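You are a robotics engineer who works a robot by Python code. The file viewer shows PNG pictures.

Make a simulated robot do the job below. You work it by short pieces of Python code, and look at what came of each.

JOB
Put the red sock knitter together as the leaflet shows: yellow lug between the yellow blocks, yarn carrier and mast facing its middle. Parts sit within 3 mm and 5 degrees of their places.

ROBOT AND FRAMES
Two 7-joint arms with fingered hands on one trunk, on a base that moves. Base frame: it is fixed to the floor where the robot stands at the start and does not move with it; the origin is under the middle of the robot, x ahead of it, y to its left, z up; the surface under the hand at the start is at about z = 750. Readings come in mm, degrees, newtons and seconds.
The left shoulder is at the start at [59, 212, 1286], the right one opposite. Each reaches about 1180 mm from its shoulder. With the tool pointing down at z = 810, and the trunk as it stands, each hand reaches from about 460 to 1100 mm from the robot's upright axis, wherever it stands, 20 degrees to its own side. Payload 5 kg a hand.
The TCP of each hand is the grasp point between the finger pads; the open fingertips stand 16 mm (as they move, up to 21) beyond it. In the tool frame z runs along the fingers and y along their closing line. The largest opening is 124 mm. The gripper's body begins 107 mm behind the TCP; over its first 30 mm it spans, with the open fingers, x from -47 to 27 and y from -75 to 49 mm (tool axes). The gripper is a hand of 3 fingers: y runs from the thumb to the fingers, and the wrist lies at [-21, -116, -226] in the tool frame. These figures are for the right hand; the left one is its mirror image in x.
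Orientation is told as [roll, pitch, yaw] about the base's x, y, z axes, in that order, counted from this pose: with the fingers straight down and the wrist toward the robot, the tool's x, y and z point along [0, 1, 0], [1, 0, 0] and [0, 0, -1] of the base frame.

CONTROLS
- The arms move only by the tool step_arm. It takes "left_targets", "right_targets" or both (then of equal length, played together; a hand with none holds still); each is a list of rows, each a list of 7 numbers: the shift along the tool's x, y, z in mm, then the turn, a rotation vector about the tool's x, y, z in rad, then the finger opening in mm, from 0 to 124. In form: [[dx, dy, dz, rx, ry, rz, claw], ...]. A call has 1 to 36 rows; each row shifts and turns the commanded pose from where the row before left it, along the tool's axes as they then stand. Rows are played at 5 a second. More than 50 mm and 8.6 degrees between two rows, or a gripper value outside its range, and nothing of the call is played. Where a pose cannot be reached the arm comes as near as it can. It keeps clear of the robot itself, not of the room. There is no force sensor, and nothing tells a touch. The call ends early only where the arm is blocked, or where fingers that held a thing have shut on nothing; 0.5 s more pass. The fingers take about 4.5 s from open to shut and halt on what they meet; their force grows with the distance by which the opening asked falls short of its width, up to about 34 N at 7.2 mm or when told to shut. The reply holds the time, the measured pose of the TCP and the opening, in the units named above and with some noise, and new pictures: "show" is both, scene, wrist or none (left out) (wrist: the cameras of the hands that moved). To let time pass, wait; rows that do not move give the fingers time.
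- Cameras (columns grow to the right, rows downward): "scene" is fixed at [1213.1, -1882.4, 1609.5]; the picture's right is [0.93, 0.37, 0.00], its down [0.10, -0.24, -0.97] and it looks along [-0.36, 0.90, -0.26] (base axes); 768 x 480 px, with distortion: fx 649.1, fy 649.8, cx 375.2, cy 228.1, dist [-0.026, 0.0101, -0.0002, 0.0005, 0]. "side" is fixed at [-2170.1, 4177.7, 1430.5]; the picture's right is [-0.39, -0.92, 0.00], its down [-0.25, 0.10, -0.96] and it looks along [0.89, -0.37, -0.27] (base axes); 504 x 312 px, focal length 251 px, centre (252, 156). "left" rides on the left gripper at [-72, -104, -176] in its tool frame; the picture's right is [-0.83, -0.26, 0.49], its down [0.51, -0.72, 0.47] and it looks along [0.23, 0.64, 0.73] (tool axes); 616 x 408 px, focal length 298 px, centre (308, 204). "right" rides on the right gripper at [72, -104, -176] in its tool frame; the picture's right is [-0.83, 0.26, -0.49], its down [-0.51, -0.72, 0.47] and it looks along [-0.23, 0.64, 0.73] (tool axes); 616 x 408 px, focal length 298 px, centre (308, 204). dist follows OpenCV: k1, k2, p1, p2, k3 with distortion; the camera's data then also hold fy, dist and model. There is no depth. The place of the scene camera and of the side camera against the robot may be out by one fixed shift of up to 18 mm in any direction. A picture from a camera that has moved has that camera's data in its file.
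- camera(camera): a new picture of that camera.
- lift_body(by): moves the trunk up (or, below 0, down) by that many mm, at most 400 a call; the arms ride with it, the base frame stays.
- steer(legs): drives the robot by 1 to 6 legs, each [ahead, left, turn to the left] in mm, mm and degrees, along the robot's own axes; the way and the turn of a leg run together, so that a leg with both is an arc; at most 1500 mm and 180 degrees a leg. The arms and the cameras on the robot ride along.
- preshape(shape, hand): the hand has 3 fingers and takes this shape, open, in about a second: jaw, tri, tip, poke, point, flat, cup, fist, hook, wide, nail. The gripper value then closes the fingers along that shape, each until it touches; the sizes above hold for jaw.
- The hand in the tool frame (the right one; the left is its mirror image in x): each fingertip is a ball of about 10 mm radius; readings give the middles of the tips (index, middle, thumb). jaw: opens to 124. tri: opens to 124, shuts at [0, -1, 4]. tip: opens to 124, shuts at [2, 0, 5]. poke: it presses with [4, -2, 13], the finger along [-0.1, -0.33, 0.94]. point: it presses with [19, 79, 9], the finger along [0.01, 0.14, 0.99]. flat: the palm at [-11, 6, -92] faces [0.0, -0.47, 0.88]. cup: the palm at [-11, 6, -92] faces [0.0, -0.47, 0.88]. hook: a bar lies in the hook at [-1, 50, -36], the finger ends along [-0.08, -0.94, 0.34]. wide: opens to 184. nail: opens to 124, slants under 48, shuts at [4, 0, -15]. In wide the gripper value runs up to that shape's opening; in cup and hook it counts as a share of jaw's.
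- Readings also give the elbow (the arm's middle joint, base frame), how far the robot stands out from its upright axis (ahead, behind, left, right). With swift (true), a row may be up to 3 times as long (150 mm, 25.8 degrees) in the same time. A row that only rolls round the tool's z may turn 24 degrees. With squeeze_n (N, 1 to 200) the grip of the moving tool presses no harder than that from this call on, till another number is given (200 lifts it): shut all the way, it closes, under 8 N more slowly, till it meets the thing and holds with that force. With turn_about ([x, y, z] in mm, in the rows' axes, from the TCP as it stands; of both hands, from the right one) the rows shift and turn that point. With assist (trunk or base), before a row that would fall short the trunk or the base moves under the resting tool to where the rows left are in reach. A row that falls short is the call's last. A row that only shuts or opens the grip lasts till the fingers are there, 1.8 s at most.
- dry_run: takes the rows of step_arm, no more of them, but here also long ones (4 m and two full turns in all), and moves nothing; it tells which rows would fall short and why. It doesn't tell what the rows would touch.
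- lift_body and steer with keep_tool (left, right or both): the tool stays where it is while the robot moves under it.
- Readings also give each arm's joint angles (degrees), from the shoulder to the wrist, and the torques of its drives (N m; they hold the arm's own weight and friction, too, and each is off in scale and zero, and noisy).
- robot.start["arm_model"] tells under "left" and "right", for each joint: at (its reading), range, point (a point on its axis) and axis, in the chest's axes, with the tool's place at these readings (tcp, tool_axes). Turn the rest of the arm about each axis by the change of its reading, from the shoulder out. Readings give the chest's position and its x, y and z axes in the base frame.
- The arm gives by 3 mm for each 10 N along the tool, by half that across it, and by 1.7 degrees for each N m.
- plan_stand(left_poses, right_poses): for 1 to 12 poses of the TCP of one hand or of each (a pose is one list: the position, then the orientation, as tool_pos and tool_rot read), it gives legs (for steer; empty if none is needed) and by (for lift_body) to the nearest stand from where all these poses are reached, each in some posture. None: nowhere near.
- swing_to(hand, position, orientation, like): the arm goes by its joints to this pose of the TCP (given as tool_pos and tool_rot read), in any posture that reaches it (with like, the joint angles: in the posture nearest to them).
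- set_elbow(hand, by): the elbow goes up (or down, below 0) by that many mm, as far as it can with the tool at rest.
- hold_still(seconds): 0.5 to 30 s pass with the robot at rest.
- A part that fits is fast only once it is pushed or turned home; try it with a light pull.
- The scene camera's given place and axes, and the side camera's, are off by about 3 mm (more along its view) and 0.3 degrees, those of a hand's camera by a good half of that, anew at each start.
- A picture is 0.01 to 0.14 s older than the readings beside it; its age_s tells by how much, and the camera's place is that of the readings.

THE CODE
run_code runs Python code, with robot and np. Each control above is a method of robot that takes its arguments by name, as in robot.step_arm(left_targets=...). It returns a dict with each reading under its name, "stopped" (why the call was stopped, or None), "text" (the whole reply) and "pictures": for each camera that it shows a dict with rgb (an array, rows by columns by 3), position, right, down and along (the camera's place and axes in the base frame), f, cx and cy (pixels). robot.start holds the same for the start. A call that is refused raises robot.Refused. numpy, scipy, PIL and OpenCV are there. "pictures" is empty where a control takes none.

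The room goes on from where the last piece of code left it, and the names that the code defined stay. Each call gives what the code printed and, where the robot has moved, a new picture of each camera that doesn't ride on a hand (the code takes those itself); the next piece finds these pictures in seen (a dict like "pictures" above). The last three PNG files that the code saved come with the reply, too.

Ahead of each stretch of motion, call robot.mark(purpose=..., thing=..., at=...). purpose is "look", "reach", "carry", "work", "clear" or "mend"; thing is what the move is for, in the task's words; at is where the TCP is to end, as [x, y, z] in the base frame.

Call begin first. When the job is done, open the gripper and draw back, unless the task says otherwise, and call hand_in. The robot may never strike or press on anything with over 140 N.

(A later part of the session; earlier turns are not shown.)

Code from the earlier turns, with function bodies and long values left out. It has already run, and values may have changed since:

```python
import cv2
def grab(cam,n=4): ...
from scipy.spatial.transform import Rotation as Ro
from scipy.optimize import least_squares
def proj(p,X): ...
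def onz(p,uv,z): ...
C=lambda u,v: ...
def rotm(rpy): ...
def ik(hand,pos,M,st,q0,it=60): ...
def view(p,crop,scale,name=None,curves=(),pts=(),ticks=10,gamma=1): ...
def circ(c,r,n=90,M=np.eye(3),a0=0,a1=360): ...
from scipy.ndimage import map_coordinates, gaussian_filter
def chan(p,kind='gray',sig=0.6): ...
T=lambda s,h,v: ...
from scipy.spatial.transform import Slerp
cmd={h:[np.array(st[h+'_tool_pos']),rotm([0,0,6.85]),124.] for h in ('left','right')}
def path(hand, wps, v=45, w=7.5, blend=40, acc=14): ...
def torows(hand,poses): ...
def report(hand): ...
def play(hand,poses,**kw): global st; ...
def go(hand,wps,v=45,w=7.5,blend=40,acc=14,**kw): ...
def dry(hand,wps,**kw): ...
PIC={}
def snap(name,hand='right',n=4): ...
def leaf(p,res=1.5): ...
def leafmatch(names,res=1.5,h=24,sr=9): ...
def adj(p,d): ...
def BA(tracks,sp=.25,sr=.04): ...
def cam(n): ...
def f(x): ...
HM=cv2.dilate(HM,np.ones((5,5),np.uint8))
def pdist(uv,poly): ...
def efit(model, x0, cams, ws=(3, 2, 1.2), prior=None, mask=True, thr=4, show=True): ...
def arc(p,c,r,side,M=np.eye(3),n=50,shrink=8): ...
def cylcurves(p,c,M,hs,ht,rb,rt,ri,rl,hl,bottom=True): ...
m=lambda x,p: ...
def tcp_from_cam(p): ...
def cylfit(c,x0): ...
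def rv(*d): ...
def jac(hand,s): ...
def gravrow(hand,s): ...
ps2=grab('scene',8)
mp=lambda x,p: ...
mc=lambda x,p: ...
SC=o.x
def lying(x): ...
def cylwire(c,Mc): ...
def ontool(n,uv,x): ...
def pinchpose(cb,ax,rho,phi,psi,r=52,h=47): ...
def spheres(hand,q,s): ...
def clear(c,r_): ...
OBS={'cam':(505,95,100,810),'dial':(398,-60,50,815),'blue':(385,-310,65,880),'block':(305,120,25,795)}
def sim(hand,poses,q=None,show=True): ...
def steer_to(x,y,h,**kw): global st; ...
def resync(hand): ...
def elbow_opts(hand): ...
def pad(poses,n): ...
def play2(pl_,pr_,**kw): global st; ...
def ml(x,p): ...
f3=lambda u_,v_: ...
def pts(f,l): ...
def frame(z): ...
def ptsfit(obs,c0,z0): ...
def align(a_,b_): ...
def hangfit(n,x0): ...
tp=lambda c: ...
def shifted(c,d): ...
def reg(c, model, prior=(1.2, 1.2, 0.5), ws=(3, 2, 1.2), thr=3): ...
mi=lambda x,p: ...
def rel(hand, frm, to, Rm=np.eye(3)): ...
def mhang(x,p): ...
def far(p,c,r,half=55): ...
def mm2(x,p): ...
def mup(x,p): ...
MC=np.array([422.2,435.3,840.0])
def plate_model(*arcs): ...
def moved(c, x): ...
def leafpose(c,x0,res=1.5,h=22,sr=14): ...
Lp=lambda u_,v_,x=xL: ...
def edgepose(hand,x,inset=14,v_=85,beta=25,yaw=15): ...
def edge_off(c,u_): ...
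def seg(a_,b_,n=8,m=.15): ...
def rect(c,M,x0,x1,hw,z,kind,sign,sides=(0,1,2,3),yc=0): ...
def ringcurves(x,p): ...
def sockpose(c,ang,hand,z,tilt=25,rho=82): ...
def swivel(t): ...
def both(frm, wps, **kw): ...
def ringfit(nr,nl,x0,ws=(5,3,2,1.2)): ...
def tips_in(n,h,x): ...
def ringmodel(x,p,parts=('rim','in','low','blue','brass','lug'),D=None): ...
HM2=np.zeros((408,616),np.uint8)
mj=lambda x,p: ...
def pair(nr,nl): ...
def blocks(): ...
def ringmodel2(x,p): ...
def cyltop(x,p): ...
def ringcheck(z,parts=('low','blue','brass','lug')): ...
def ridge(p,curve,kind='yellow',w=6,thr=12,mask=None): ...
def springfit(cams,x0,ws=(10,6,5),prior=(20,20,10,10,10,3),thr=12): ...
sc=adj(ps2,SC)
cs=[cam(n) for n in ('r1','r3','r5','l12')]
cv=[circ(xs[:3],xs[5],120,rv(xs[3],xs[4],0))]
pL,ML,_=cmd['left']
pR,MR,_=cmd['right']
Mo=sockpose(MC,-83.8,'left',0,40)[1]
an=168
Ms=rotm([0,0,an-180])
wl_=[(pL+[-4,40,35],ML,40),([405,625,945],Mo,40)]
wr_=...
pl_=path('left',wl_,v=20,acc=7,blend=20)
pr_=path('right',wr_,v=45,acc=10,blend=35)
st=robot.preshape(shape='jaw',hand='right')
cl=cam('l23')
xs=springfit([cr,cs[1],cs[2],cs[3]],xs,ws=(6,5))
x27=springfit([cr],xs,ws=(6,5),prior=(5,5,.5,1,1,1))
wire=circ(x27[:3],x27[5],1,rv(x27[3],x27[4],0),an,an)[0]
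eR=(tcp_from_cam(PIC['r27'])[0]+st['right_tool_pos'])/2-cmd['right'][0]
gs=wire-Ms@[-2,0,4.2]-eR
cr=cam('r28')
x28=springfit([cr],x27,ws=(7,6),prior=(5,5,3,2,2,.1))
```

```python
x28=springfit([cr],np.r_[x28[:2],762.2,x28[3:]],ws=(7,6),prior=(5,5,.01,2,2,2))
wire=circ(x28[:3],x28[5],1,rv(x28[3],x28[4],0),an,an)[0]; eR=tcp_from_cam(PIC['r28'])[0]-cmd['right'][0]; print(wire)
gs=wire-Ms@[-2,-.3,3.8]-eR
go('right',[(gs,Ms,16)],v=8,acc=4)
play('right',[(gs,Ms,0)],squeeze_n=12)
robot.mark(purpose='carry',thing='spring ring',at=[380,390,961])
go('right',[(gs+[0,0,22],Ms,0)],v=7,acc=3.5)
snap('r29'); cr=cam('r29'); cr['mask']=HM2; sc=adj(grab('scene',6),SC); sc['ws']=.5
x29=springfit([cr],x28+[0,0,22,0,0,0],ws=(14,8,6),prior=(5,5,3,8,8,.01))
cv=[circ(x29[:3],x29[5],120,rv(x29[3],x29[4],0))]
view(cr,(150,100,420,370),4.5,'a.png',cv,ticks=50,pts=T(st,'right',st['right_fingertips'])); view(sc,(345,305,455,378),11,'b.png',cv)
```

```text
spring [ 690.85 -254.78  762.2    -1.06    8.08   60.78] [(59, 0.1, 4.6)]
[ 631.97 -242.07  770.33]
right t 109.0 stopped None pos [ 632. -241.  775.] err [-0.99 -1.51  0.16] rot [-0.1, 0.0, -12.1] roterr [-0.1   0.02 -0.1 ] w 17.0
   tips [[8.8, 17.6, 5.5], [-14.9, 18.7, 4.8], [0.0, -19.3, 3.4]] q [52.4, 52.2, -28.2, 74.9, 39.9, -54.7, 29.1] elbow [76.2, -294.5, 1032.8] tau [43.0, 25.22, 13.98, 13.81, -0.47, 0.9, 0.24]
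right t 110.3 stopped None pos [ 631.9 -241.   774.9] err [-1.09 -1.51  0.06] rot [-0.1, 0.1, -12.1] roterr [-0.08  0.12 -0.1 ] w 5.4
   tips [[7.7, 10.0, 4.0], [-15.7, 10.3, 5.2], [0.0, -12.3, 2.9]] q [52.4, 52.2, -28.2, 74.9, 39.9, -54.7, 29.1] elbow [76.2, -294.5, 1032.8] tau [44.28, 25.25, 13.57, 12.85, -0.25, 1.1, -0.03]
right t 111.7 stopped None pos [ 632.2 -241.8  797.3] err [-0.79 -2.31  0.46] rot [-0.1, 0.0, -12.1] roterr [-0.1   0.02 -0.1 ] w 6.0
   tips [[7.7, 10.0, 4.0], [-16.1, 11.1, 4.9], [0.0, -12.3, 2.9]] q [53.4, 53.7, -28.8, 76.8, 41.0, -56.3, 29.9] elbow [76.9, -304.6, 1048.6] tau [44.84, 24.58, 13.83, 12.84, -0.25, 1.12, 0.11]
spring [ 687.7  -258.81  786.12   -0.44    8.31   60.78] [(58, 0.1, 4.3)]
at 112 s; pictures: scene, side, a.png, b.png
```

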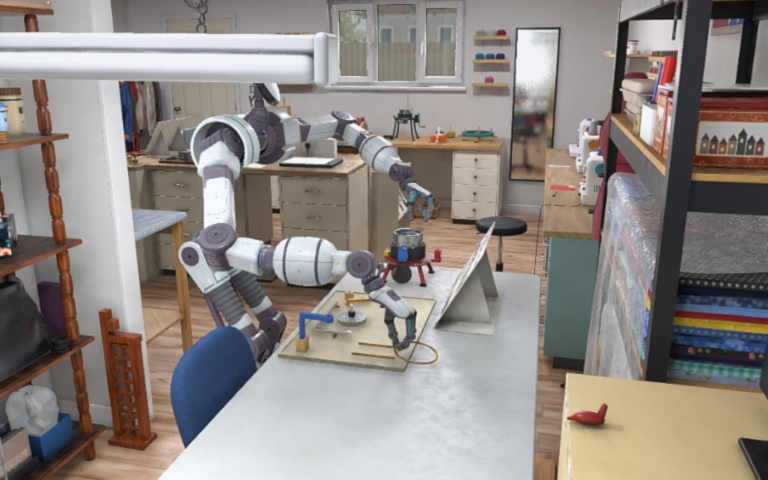

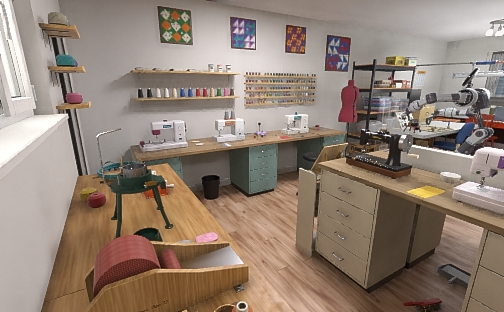

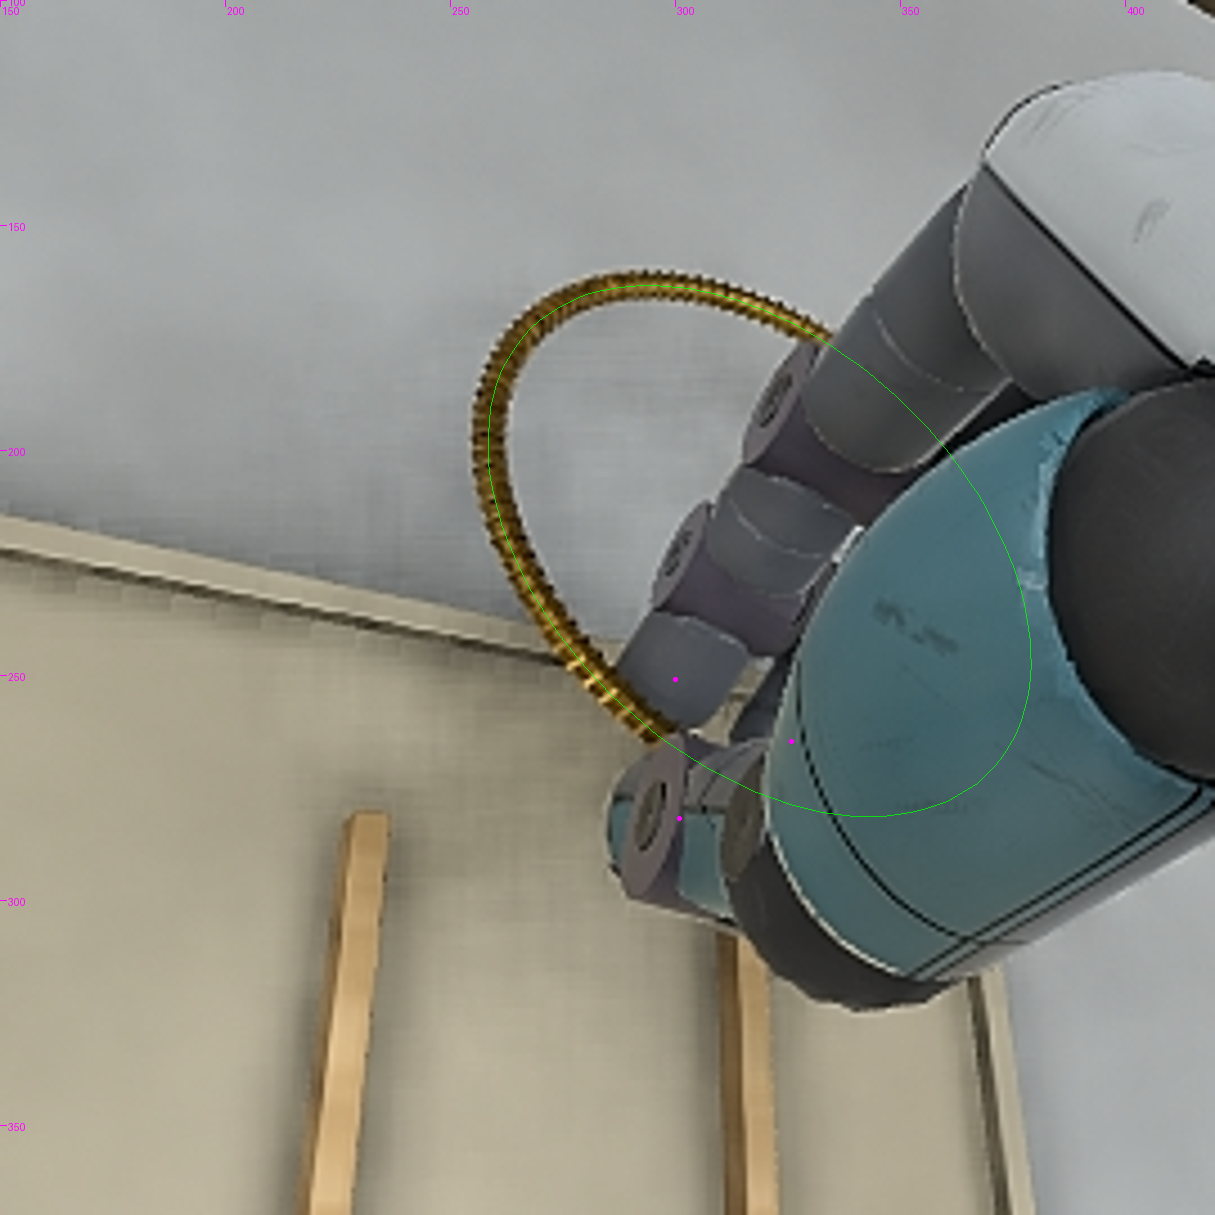

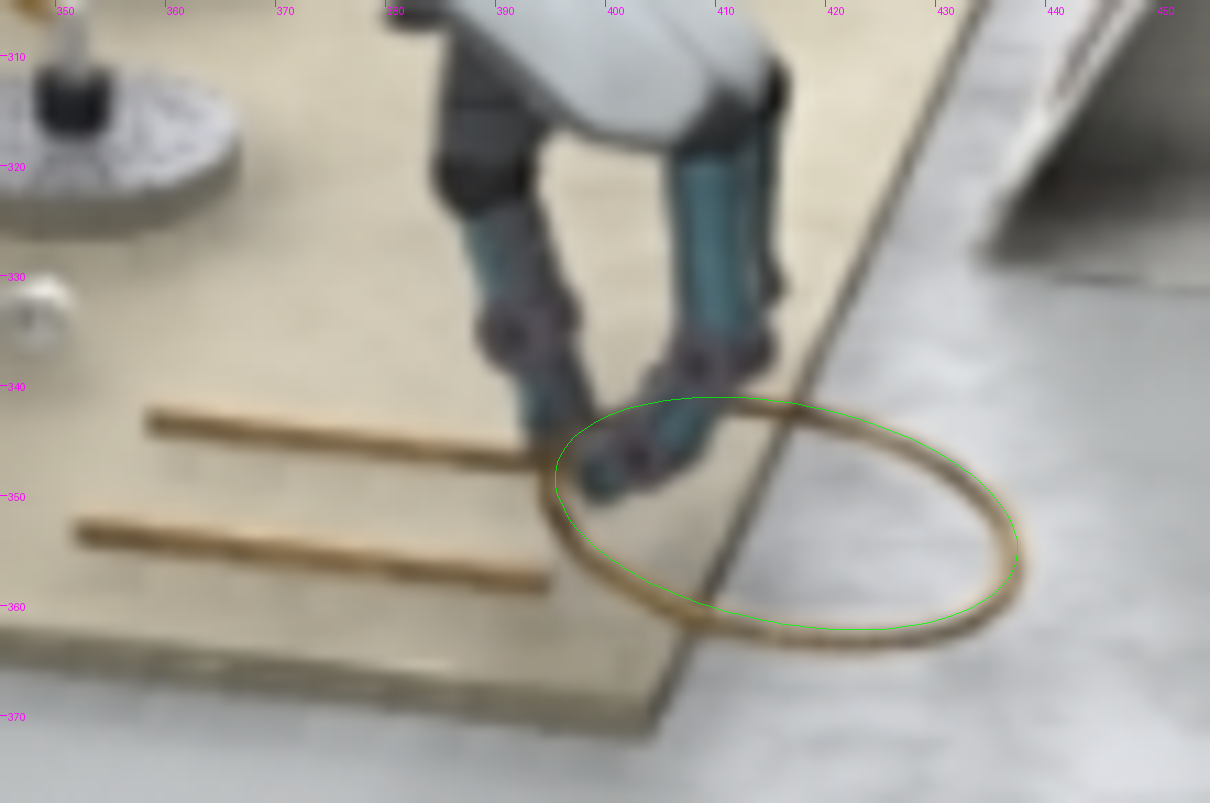

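```python
import inspect
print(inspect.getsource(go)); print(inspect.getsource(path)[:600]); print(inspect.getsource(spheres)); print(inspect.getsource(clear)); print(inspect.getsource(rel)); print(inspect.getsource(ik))
sc=adj(grab('scene',6),SC); view(sc,(0,0,768,480),1.6,'a.png',ticks=50)
snap('r30'); snap('l24','left')
view(cam('r30'),(0,0,616,408),2,'b.png',ticks=50)
view(cam('l24'),(0,0,616,408),2,'c.png',ticks=50)
```

```text
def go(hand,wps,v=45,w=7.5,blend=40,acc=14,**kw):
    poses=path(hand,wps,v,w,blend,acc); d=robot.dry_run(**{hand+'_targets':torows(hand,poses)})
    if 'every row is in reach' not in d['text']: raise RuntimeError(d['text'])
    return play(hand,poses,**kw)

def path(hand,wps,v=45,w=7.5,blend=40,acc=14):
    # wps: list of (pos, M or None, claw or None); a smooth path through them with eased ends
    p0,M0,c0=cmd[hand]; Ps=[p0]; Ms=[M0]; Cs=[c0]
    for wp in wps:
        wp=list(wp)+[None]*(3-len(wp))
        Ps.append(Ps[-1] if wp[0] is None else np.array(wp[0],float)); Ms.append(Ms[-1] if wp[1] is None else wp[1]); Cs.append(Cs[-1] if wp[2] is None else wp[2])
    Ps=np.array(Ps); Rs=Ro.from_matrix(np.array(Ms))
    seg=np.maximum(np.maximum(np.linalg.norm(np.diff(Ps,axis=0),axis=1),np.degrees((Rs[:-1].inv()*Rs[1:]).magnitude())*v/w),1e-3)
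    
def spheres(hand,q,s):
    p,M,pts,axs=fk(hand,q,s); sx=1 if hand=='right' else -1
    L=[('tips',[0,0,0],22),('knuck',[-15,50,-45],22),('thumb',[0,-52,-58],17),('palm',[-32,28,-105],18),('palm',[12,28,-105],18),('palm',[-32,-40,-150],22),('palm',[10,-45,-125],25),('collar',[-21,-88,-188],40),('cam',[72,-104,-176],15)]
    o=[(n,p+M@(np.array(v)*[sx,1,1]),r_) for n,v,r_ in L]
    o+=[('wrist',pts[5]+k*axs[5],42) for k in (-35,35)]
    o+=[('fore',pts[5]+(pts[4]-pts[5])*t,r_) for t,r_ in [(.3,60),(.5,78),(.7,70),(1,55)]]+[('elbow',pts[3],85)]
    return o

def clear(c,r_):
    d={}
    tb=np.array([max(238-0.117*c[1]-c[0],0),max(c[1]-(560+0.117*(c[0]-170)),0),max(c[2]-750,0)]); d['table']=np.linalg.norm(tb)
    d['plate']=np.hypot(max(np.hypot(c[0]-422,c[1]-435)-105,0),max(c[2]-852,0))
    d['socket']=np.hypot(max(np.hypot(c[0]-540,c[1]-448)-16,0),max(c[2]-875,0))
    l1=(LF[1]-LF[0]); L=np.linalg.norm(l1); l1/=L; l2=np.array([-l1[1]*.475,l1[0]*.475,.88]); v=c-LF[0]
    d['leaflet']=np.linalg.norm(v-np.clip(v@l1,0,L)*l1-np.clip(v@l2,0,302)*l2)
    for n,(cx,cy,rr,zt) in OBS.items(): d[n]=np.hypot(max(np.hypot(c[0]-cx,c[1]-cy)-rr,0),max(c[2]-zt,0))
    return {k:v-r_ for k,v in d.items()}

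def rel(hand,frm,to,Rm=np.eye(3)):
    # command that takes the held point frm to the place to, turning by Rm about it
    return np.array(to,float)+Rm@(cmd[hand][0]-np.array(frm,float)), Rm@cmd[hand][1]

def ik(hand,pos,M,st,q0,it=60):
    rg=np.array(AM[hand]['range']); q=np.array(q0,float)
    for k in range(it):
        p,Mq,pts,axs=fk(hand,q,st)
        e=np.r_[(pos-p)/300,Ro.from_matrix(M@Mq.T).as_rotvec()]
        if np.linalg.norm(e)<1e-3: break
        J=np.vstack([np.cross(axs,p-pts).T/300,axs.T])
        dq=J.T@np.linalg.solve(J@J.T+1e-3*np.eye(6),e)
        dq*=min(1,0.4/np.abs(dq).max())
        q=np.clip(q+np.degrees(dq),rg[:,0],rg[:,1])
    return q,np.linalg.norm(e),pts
at 112 s; pictures: a.png, b.png, c.png
```

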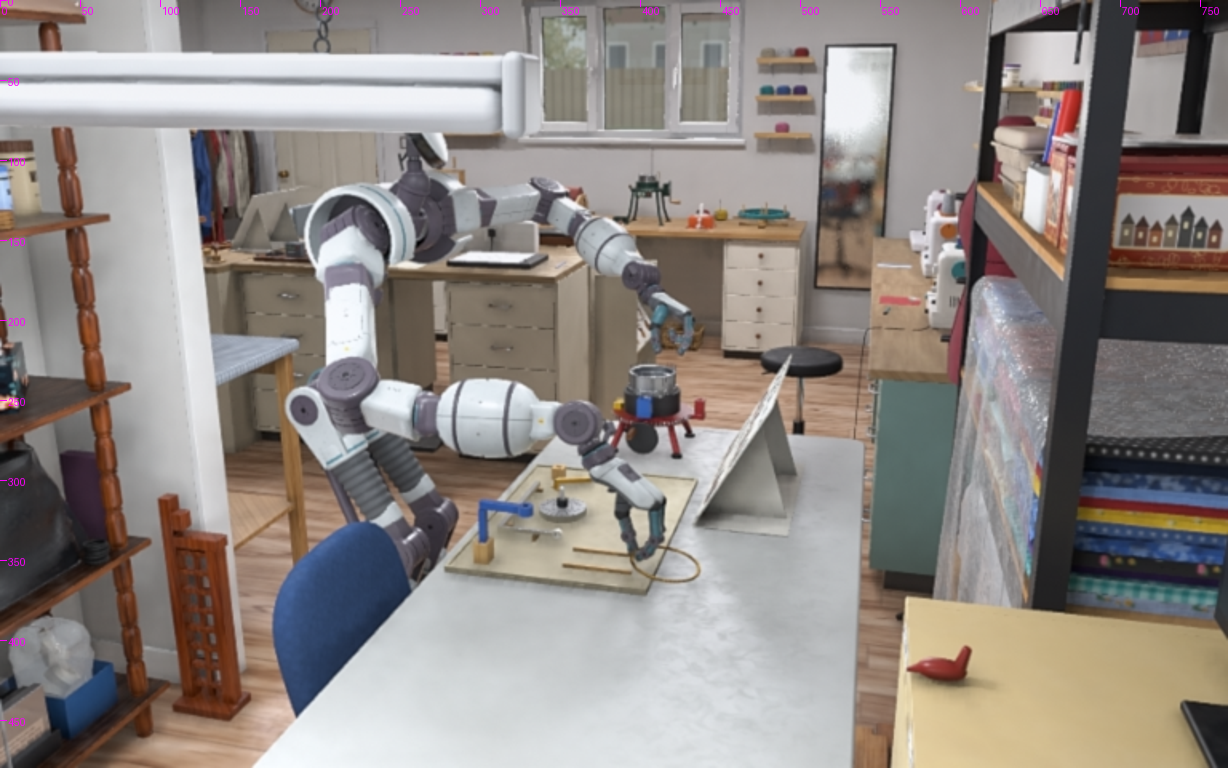

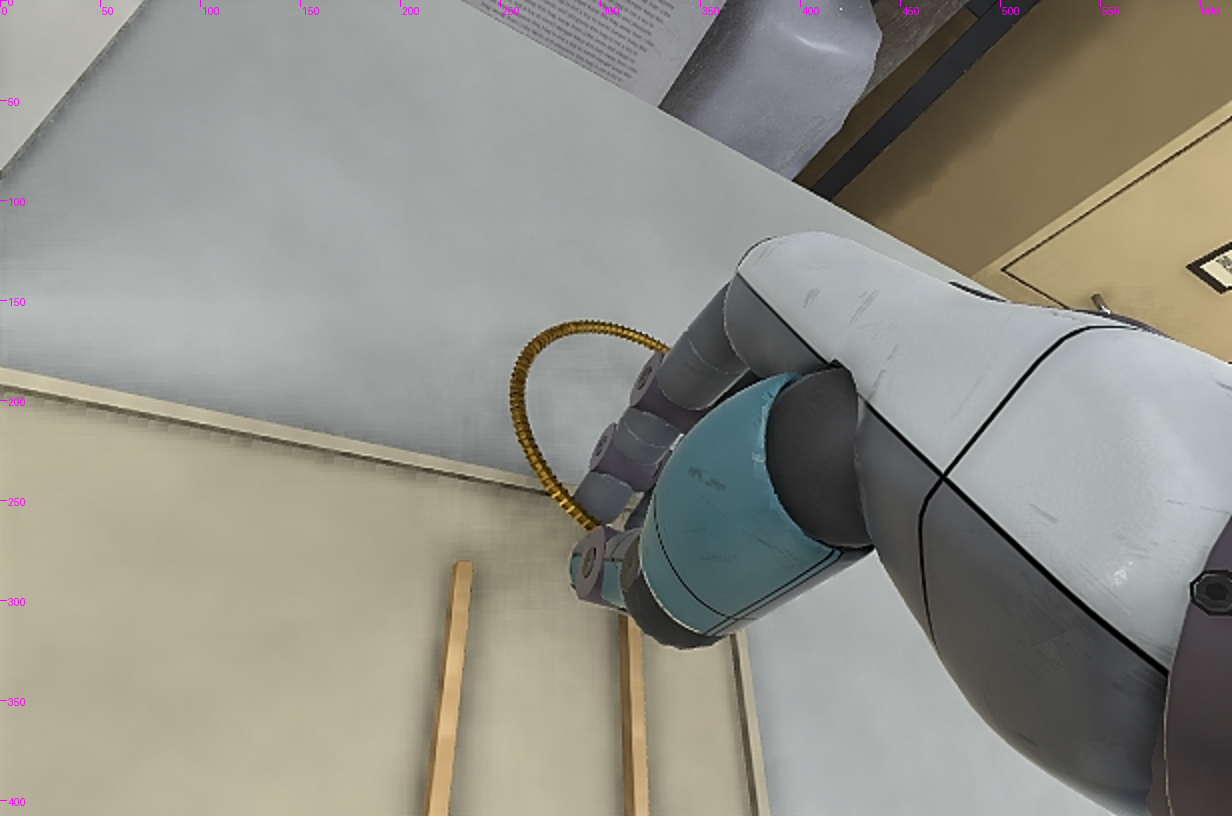

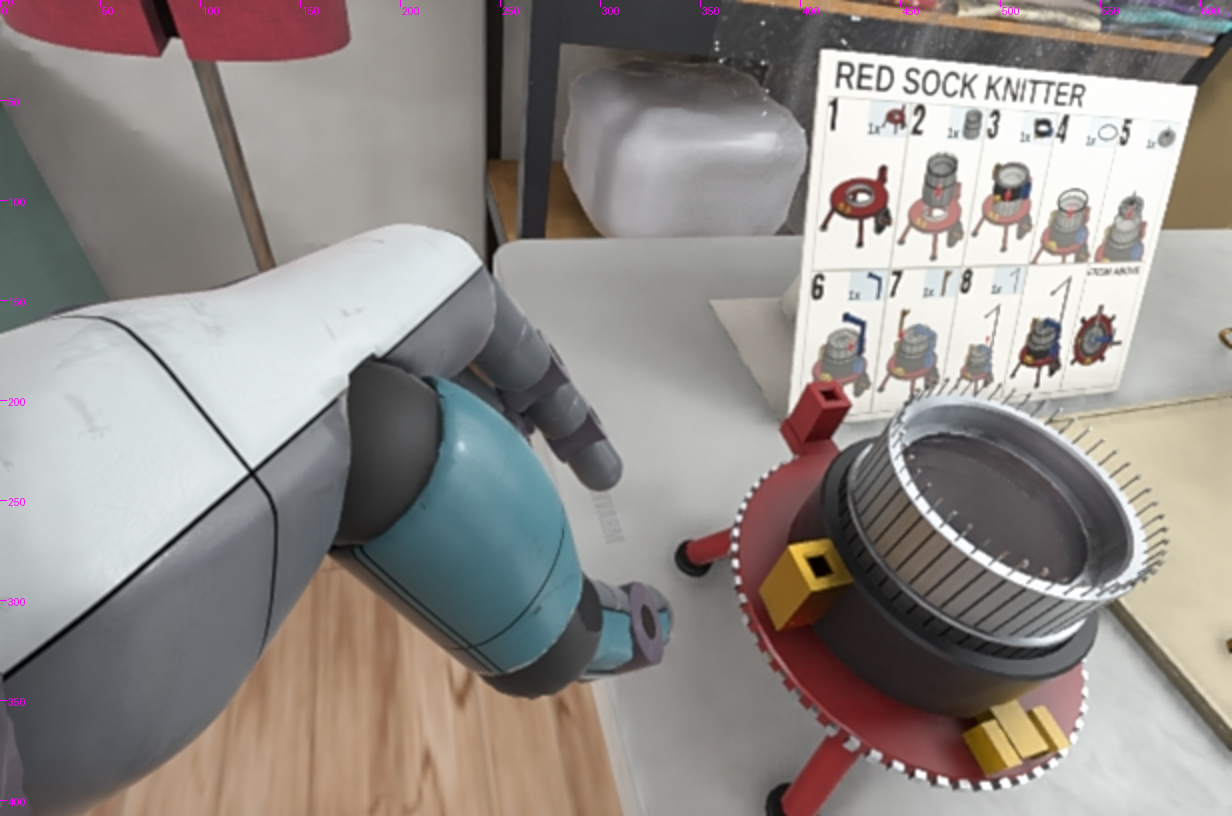

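```python
p30=cam('r30'); p30['mask']=HM2
x30=springfit([p30],x29,prior=(20,20,10,10,10,0.1))
q30,M30=tcp_from_cam(PIC['r30'])
cin=M30.T@(x30[:3]-q30); nin=M30.T@(rv(x30[3],x30[4],0)@[0,0,1]); print('centre in tool',cin,'normal',nin)
Msp=rotm([0,0,45])
Pab=np.array([MC[0],MC[1],0])-Msp@cin; Pab[2]=985; print(Pab)
wps=[((615,-215,870),rotm([0,0,-8])),((480,140,1000),rotm([0,0,25])),(Pab+[8,-25,15],Msp),(Pab,Msp)]
ps=path('right',wps,blend=60); print(len(ps)); sim('right',ps); dry('right',wps,blend=60)
for p,M,c in ps: 
    ce=p+M@cin; print(p,ce,round(clear(ce,63)['leaflet']))
```

```text
spring [ 684.96 -257.86  789.7    -0.52    9.01   60.78] [(58, 0.08, 4.3)]
centre in tool [-5.15 55.    8.11] normal [ 0.04  0.15 -0.99]
[379.67 400.05 985.  ]
20
q [ 71.07  24.1  -52.4  118.9   40.44 -88.94  30.54] margin 25 elbow [ 220.83  -77.43 1003.18] wrist [ 312.67  303.07 1210.59]
   {('tips', 'table'): (37, 0), ('tips', 'cyl'): (17, 19)}
20 every row is in reach
right fingertips at the last pose, as now bent (base frame): [[380.0, 412.0, 981.0], [398.0, 396.0, 981.0], [371.0, 391.0, 982.0]]
[ 629.95 -235.35  809.21] [ 682.87 -251.2   801.1 ] 177
[ 623.87 -227.07  833.94] [ 677.14 -241.66  825.83] 169
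[ 613.85 -209.95  866.15] [ 667.67 -222.4   858.04] 155
[ 600.14 -175.92  884.31] [ 654.59 -185.24  876.2 ] 126
[ 585.66 -137.85  898.25] [ 640.58 -143.79  890.14] 98
[571.18 -99.78 912.19] [ 626.37 -102.32  904.08] 79
[556.71 -61.71 926.13] [611.94 -60.84 918.02] 73
[542.23 -23.64 940.07] [597.3  -19.36 931.97] 82
[527.75  14.43 954.02] [582.46  22.1  945.91] 97
[513.27  52.5  967.96] [567.4   63.53 959.85] 112
[498.8   90.57 981.9 ] [552.14 104.92 973.79] 128
[484.25 128.76 995.02] [536.6  146.37 986.91] 143
[ 468.96  168.11 1000.  ] [520.16 188.85 991.89] 155
[ 453.22  208.18 1000.  ] [503.09 231.93 991.89] 166
[ 437.48  248.25 1000.  ] [485.85 274.92 991.89] 176
[ 421.74  288.32 1000.  ] [468.44 317.82 991.89] 187
[ 406.    328.39 1000.  ] [450.87 360.61 991.89] 197
[391.65 365.43 998.3 ] [434.83 399.89 990.19] 207
[383.37 388.82 990.9 ] [425.97 423.98 982.79] 212
[379.67 400.05 985.  ] [422.2  435.3  976.89] 213
at 112 s; pictures: scene, side
```

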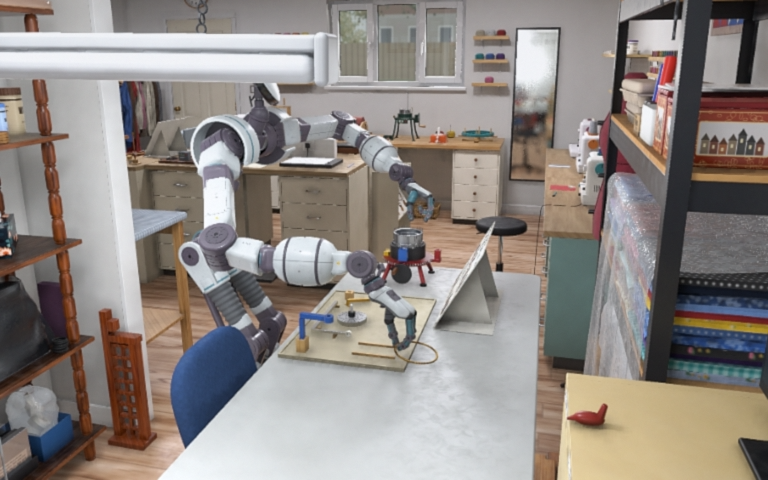

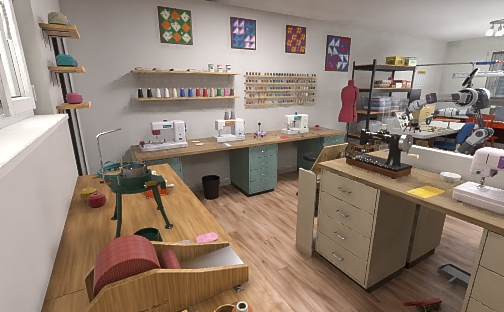

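```python
robot.mark(purpose='carry',thing='spring ring',at=[380,398,960])
go('right',wps,blend=60,acc=12)
snap('r31'); snap('l25','left')
view(cam('r31'),(180,100,460,340),4,'b.png',ticks=20)
view(cam('l25'),(356,100,616,400),4,'c.png',ticks=20)
```

```text
right t 116.0 stopped None pos [379.1 400.1 984.2] err [-0.57  0.05 -0.8 ] rot [0.0, 0.4, 44.8] roterr [-0.28  0.28 -0.2 ] w 5.9
   tips [[7.7, 10.0, 4.0], [-16.1, 11.4, 4.7], [0.0, -12.3, 2.9]] q [71.0, 23.8, -52.1, 118.8, 40.3, -89.6, 30.5] elbow [221.5, -77.9, 1000.3] tau [48.39, -0.37, 12.23, 12.26, -0.53, 1.09, 0.13]
at 116 s; pictures: scene, side, b.png, c.png
```

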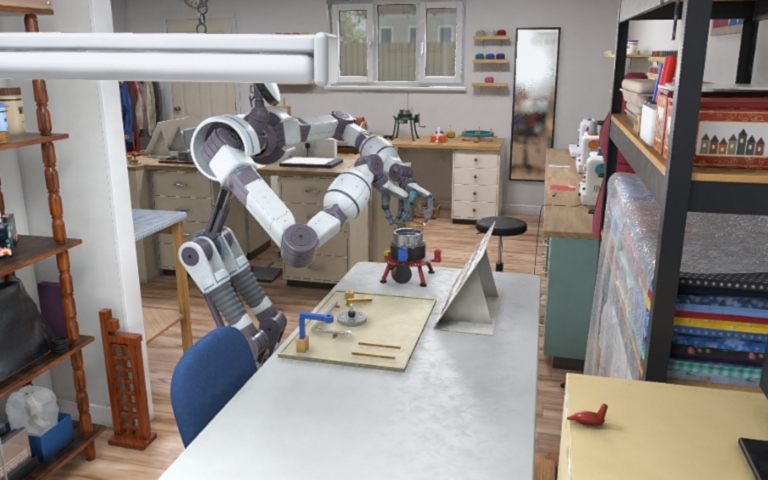

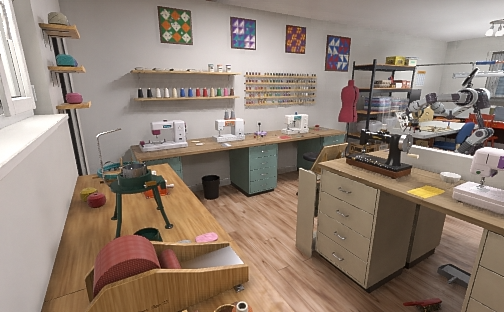

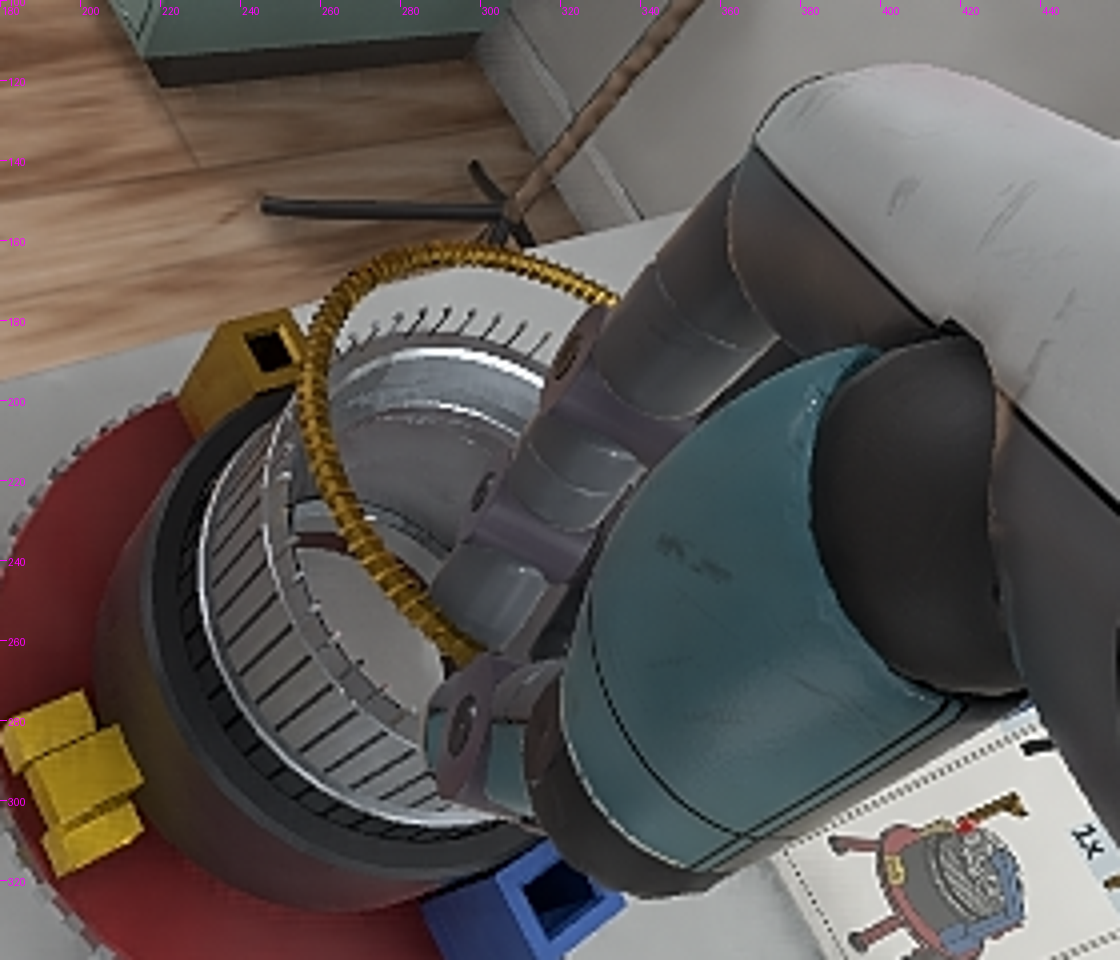

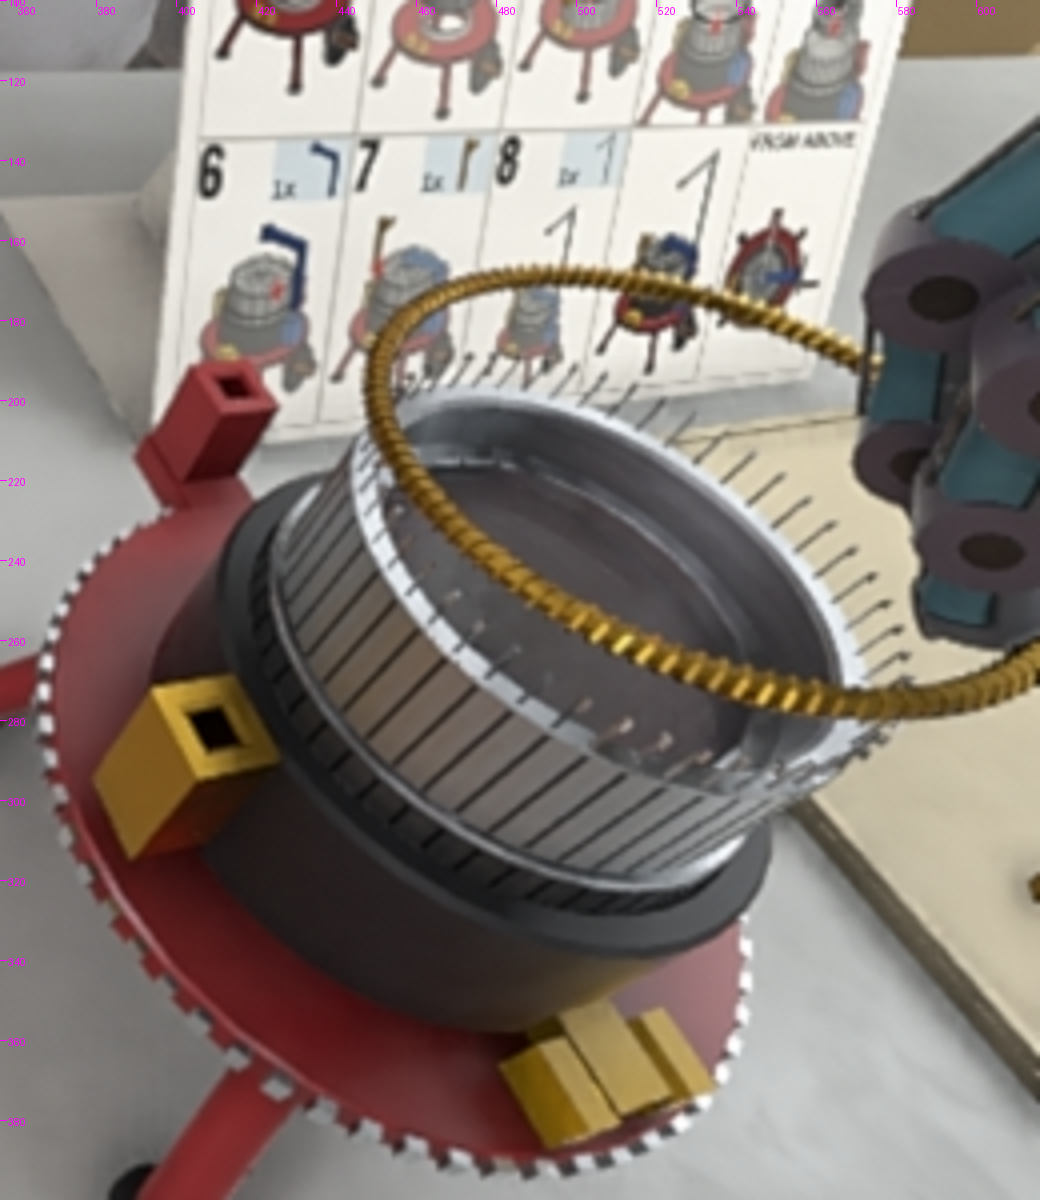

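```python
cr=cam('r31'); cl=cam('l25'); cr['mask']=HM2.copy(); cl['mask']=HM2[:,::-1].copy()
cl['mask'][100:265,572:]=1
x0=np.r_[T(st,'right',cin),-9*np.sin(np.radians(45)),9*np.cos(np.radians(45)),60.8]
x31=springfit([cr,cl],x0,ws=(12,8,7))
def ymask(p):
    r=p['rgb'].astype(float); y=((r[...,0]+r[...,1])/2-r[...,2])>35; return cv2.dilate(y.astype(np.uint8),np.ones((7,7),np.uint8))
cr2=dict(cr); cl2=dict(cl); cr2['mask']=(cr['mask']>0)|(ymask(cr)>0); cl2['mask']=(cl['mask']>0)|(ymask(cl)>0)
xc=efit(cyltop,[MC[0],MC[1],841],[cr2,cl2],ws=(2.5,1.5,1.2))
for c_ in (cr2,cl2): efit(cyltop,xc,[c_],ws=(1.5,1.2),prior=np.array([2,2,.2]))
cv=[circ(x31[:3],x31[5],100,rv(x31[3],x31[4],0)),circ(xc+[0,0,95.6],56.8,100),circ(xc+[0,0,60],60,100),circ(xc+[0,0,105],55.5,100),circ(MC-[0,0,1.5],97.55,100)]
view(cr,(180,100,460,340),4,'b.png',ticks=20,curves=cv)
view(cl,(356,100,616,400),4,'c.png',ticks=20,curves=cv)
```

```text
spring [424.31 436.89 971.62  -8.12   5.58  62.85] [(55, 0.22, 4.6), (87, 0.17, 4.7)]
fit [421.71 436.58 840.35] +- [0.09 0.08 0.08]
    [(23, -0.05, 0.09), (21, 0.11, 0.32)]
    [(42, -0.12, 0.22), (44, -0.31, 0.5)]
fit [421.68 436.58 840.28] +- [0.12 0.15 0.19]
    [(25, 0.03, 0.14), (21, 0.06, 0.29)]
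fit [422.41 436.83 840.56] +- [0.14 0.17 0.14]
    [(48, -0.02, 0.18), (44, -0.11, 0.28)]
at 116 s; pictures: b.png, c.png
```

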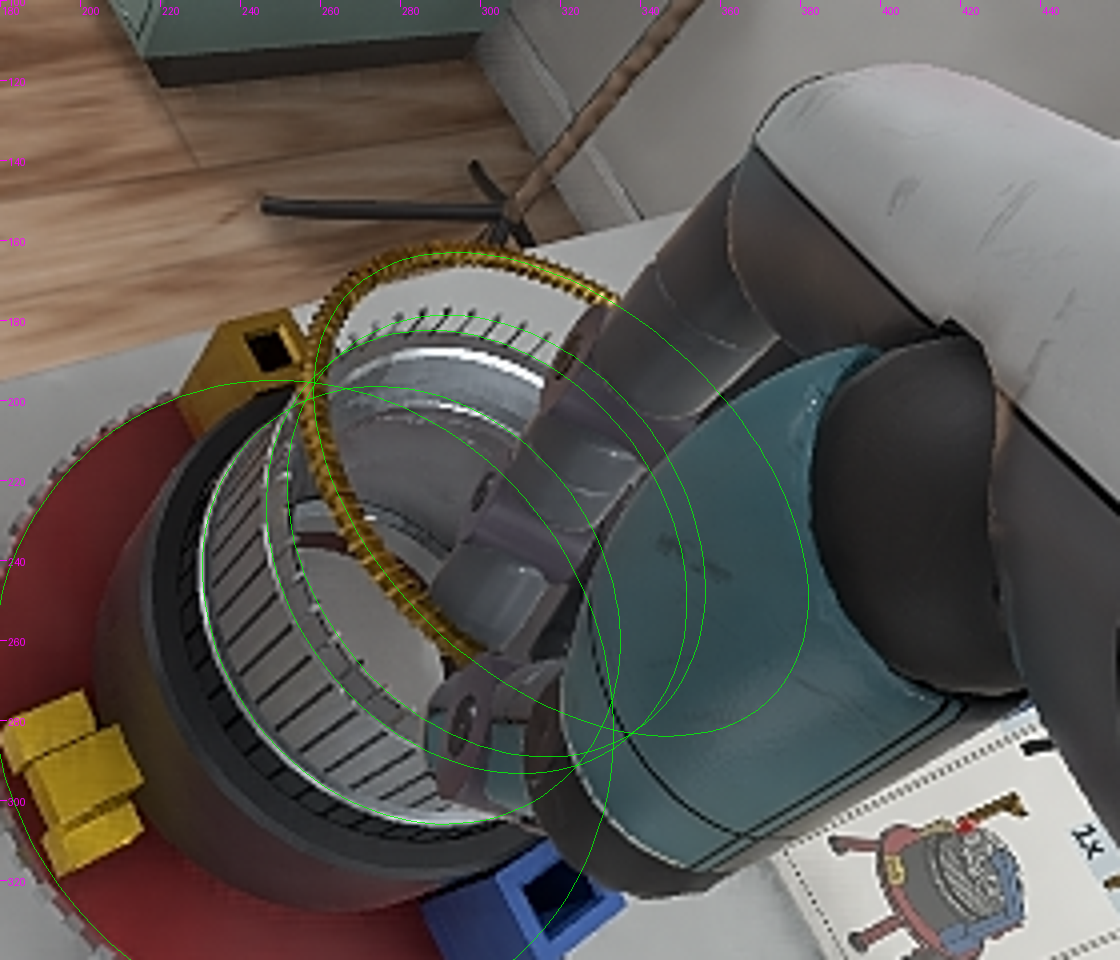

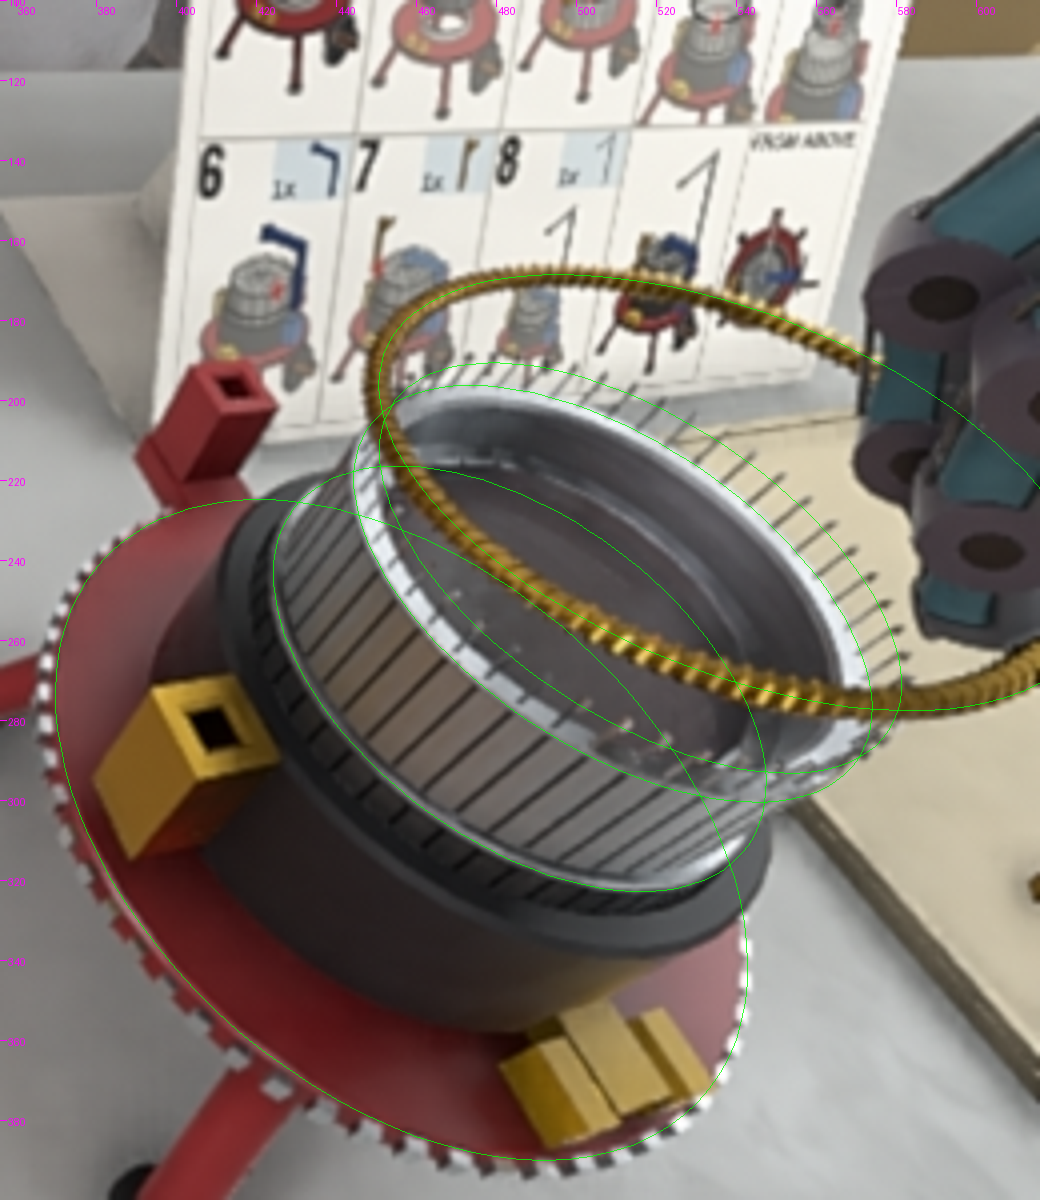

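```python
go('right',[(cmd['right'][0]+[-2.5,-0.4,-10],),(cmd['right'][0]+[-2.5,-0.4,-23],)],v=8,acc=4,blend=5)
cr,cl=pair('r32','l26'); cl['mask']=cl['mask'].copy(); cl['mask'][100:285,560:]=1
x32=springfit([cr,cl],x31+[-2.5,-.4,-23,0,0,0],ws=(8,7,7))
view(cr,(180,100,460,340),4,'b.png',ticks=20)
view(cl,(356,100,616,400),4,'c.png',ticks=20)
```

```text
right t 117.1 stopped None pos [375.9 397.9 964.6] err [-1.27 -1.75  2.6 ] rot [-0.1, 0.1, 44.8] roterr [-0.14  0.   -0.2 ] w 6.4
   tips [[7.7, 10.0, 4.0], [-16.5, 9.6, 4.4], [0.0, -12.3, 2.9]] q [69.1, 24.5, -52.9, 118.9, 38.7, -87.7, 30.2] elbow [209.8, -80.0, 993.0] tau [42.85, 0.78, 8.83, 10.57, 0.31, -0.01, 0.02]
spring [421.63 434.86 953.35  -7.98   3.56  62.56] [(56, 0.19, 4.5), (89, 0.15, 4.5)]
at 117 s; pictures: scene, side, b.png, c.png
```

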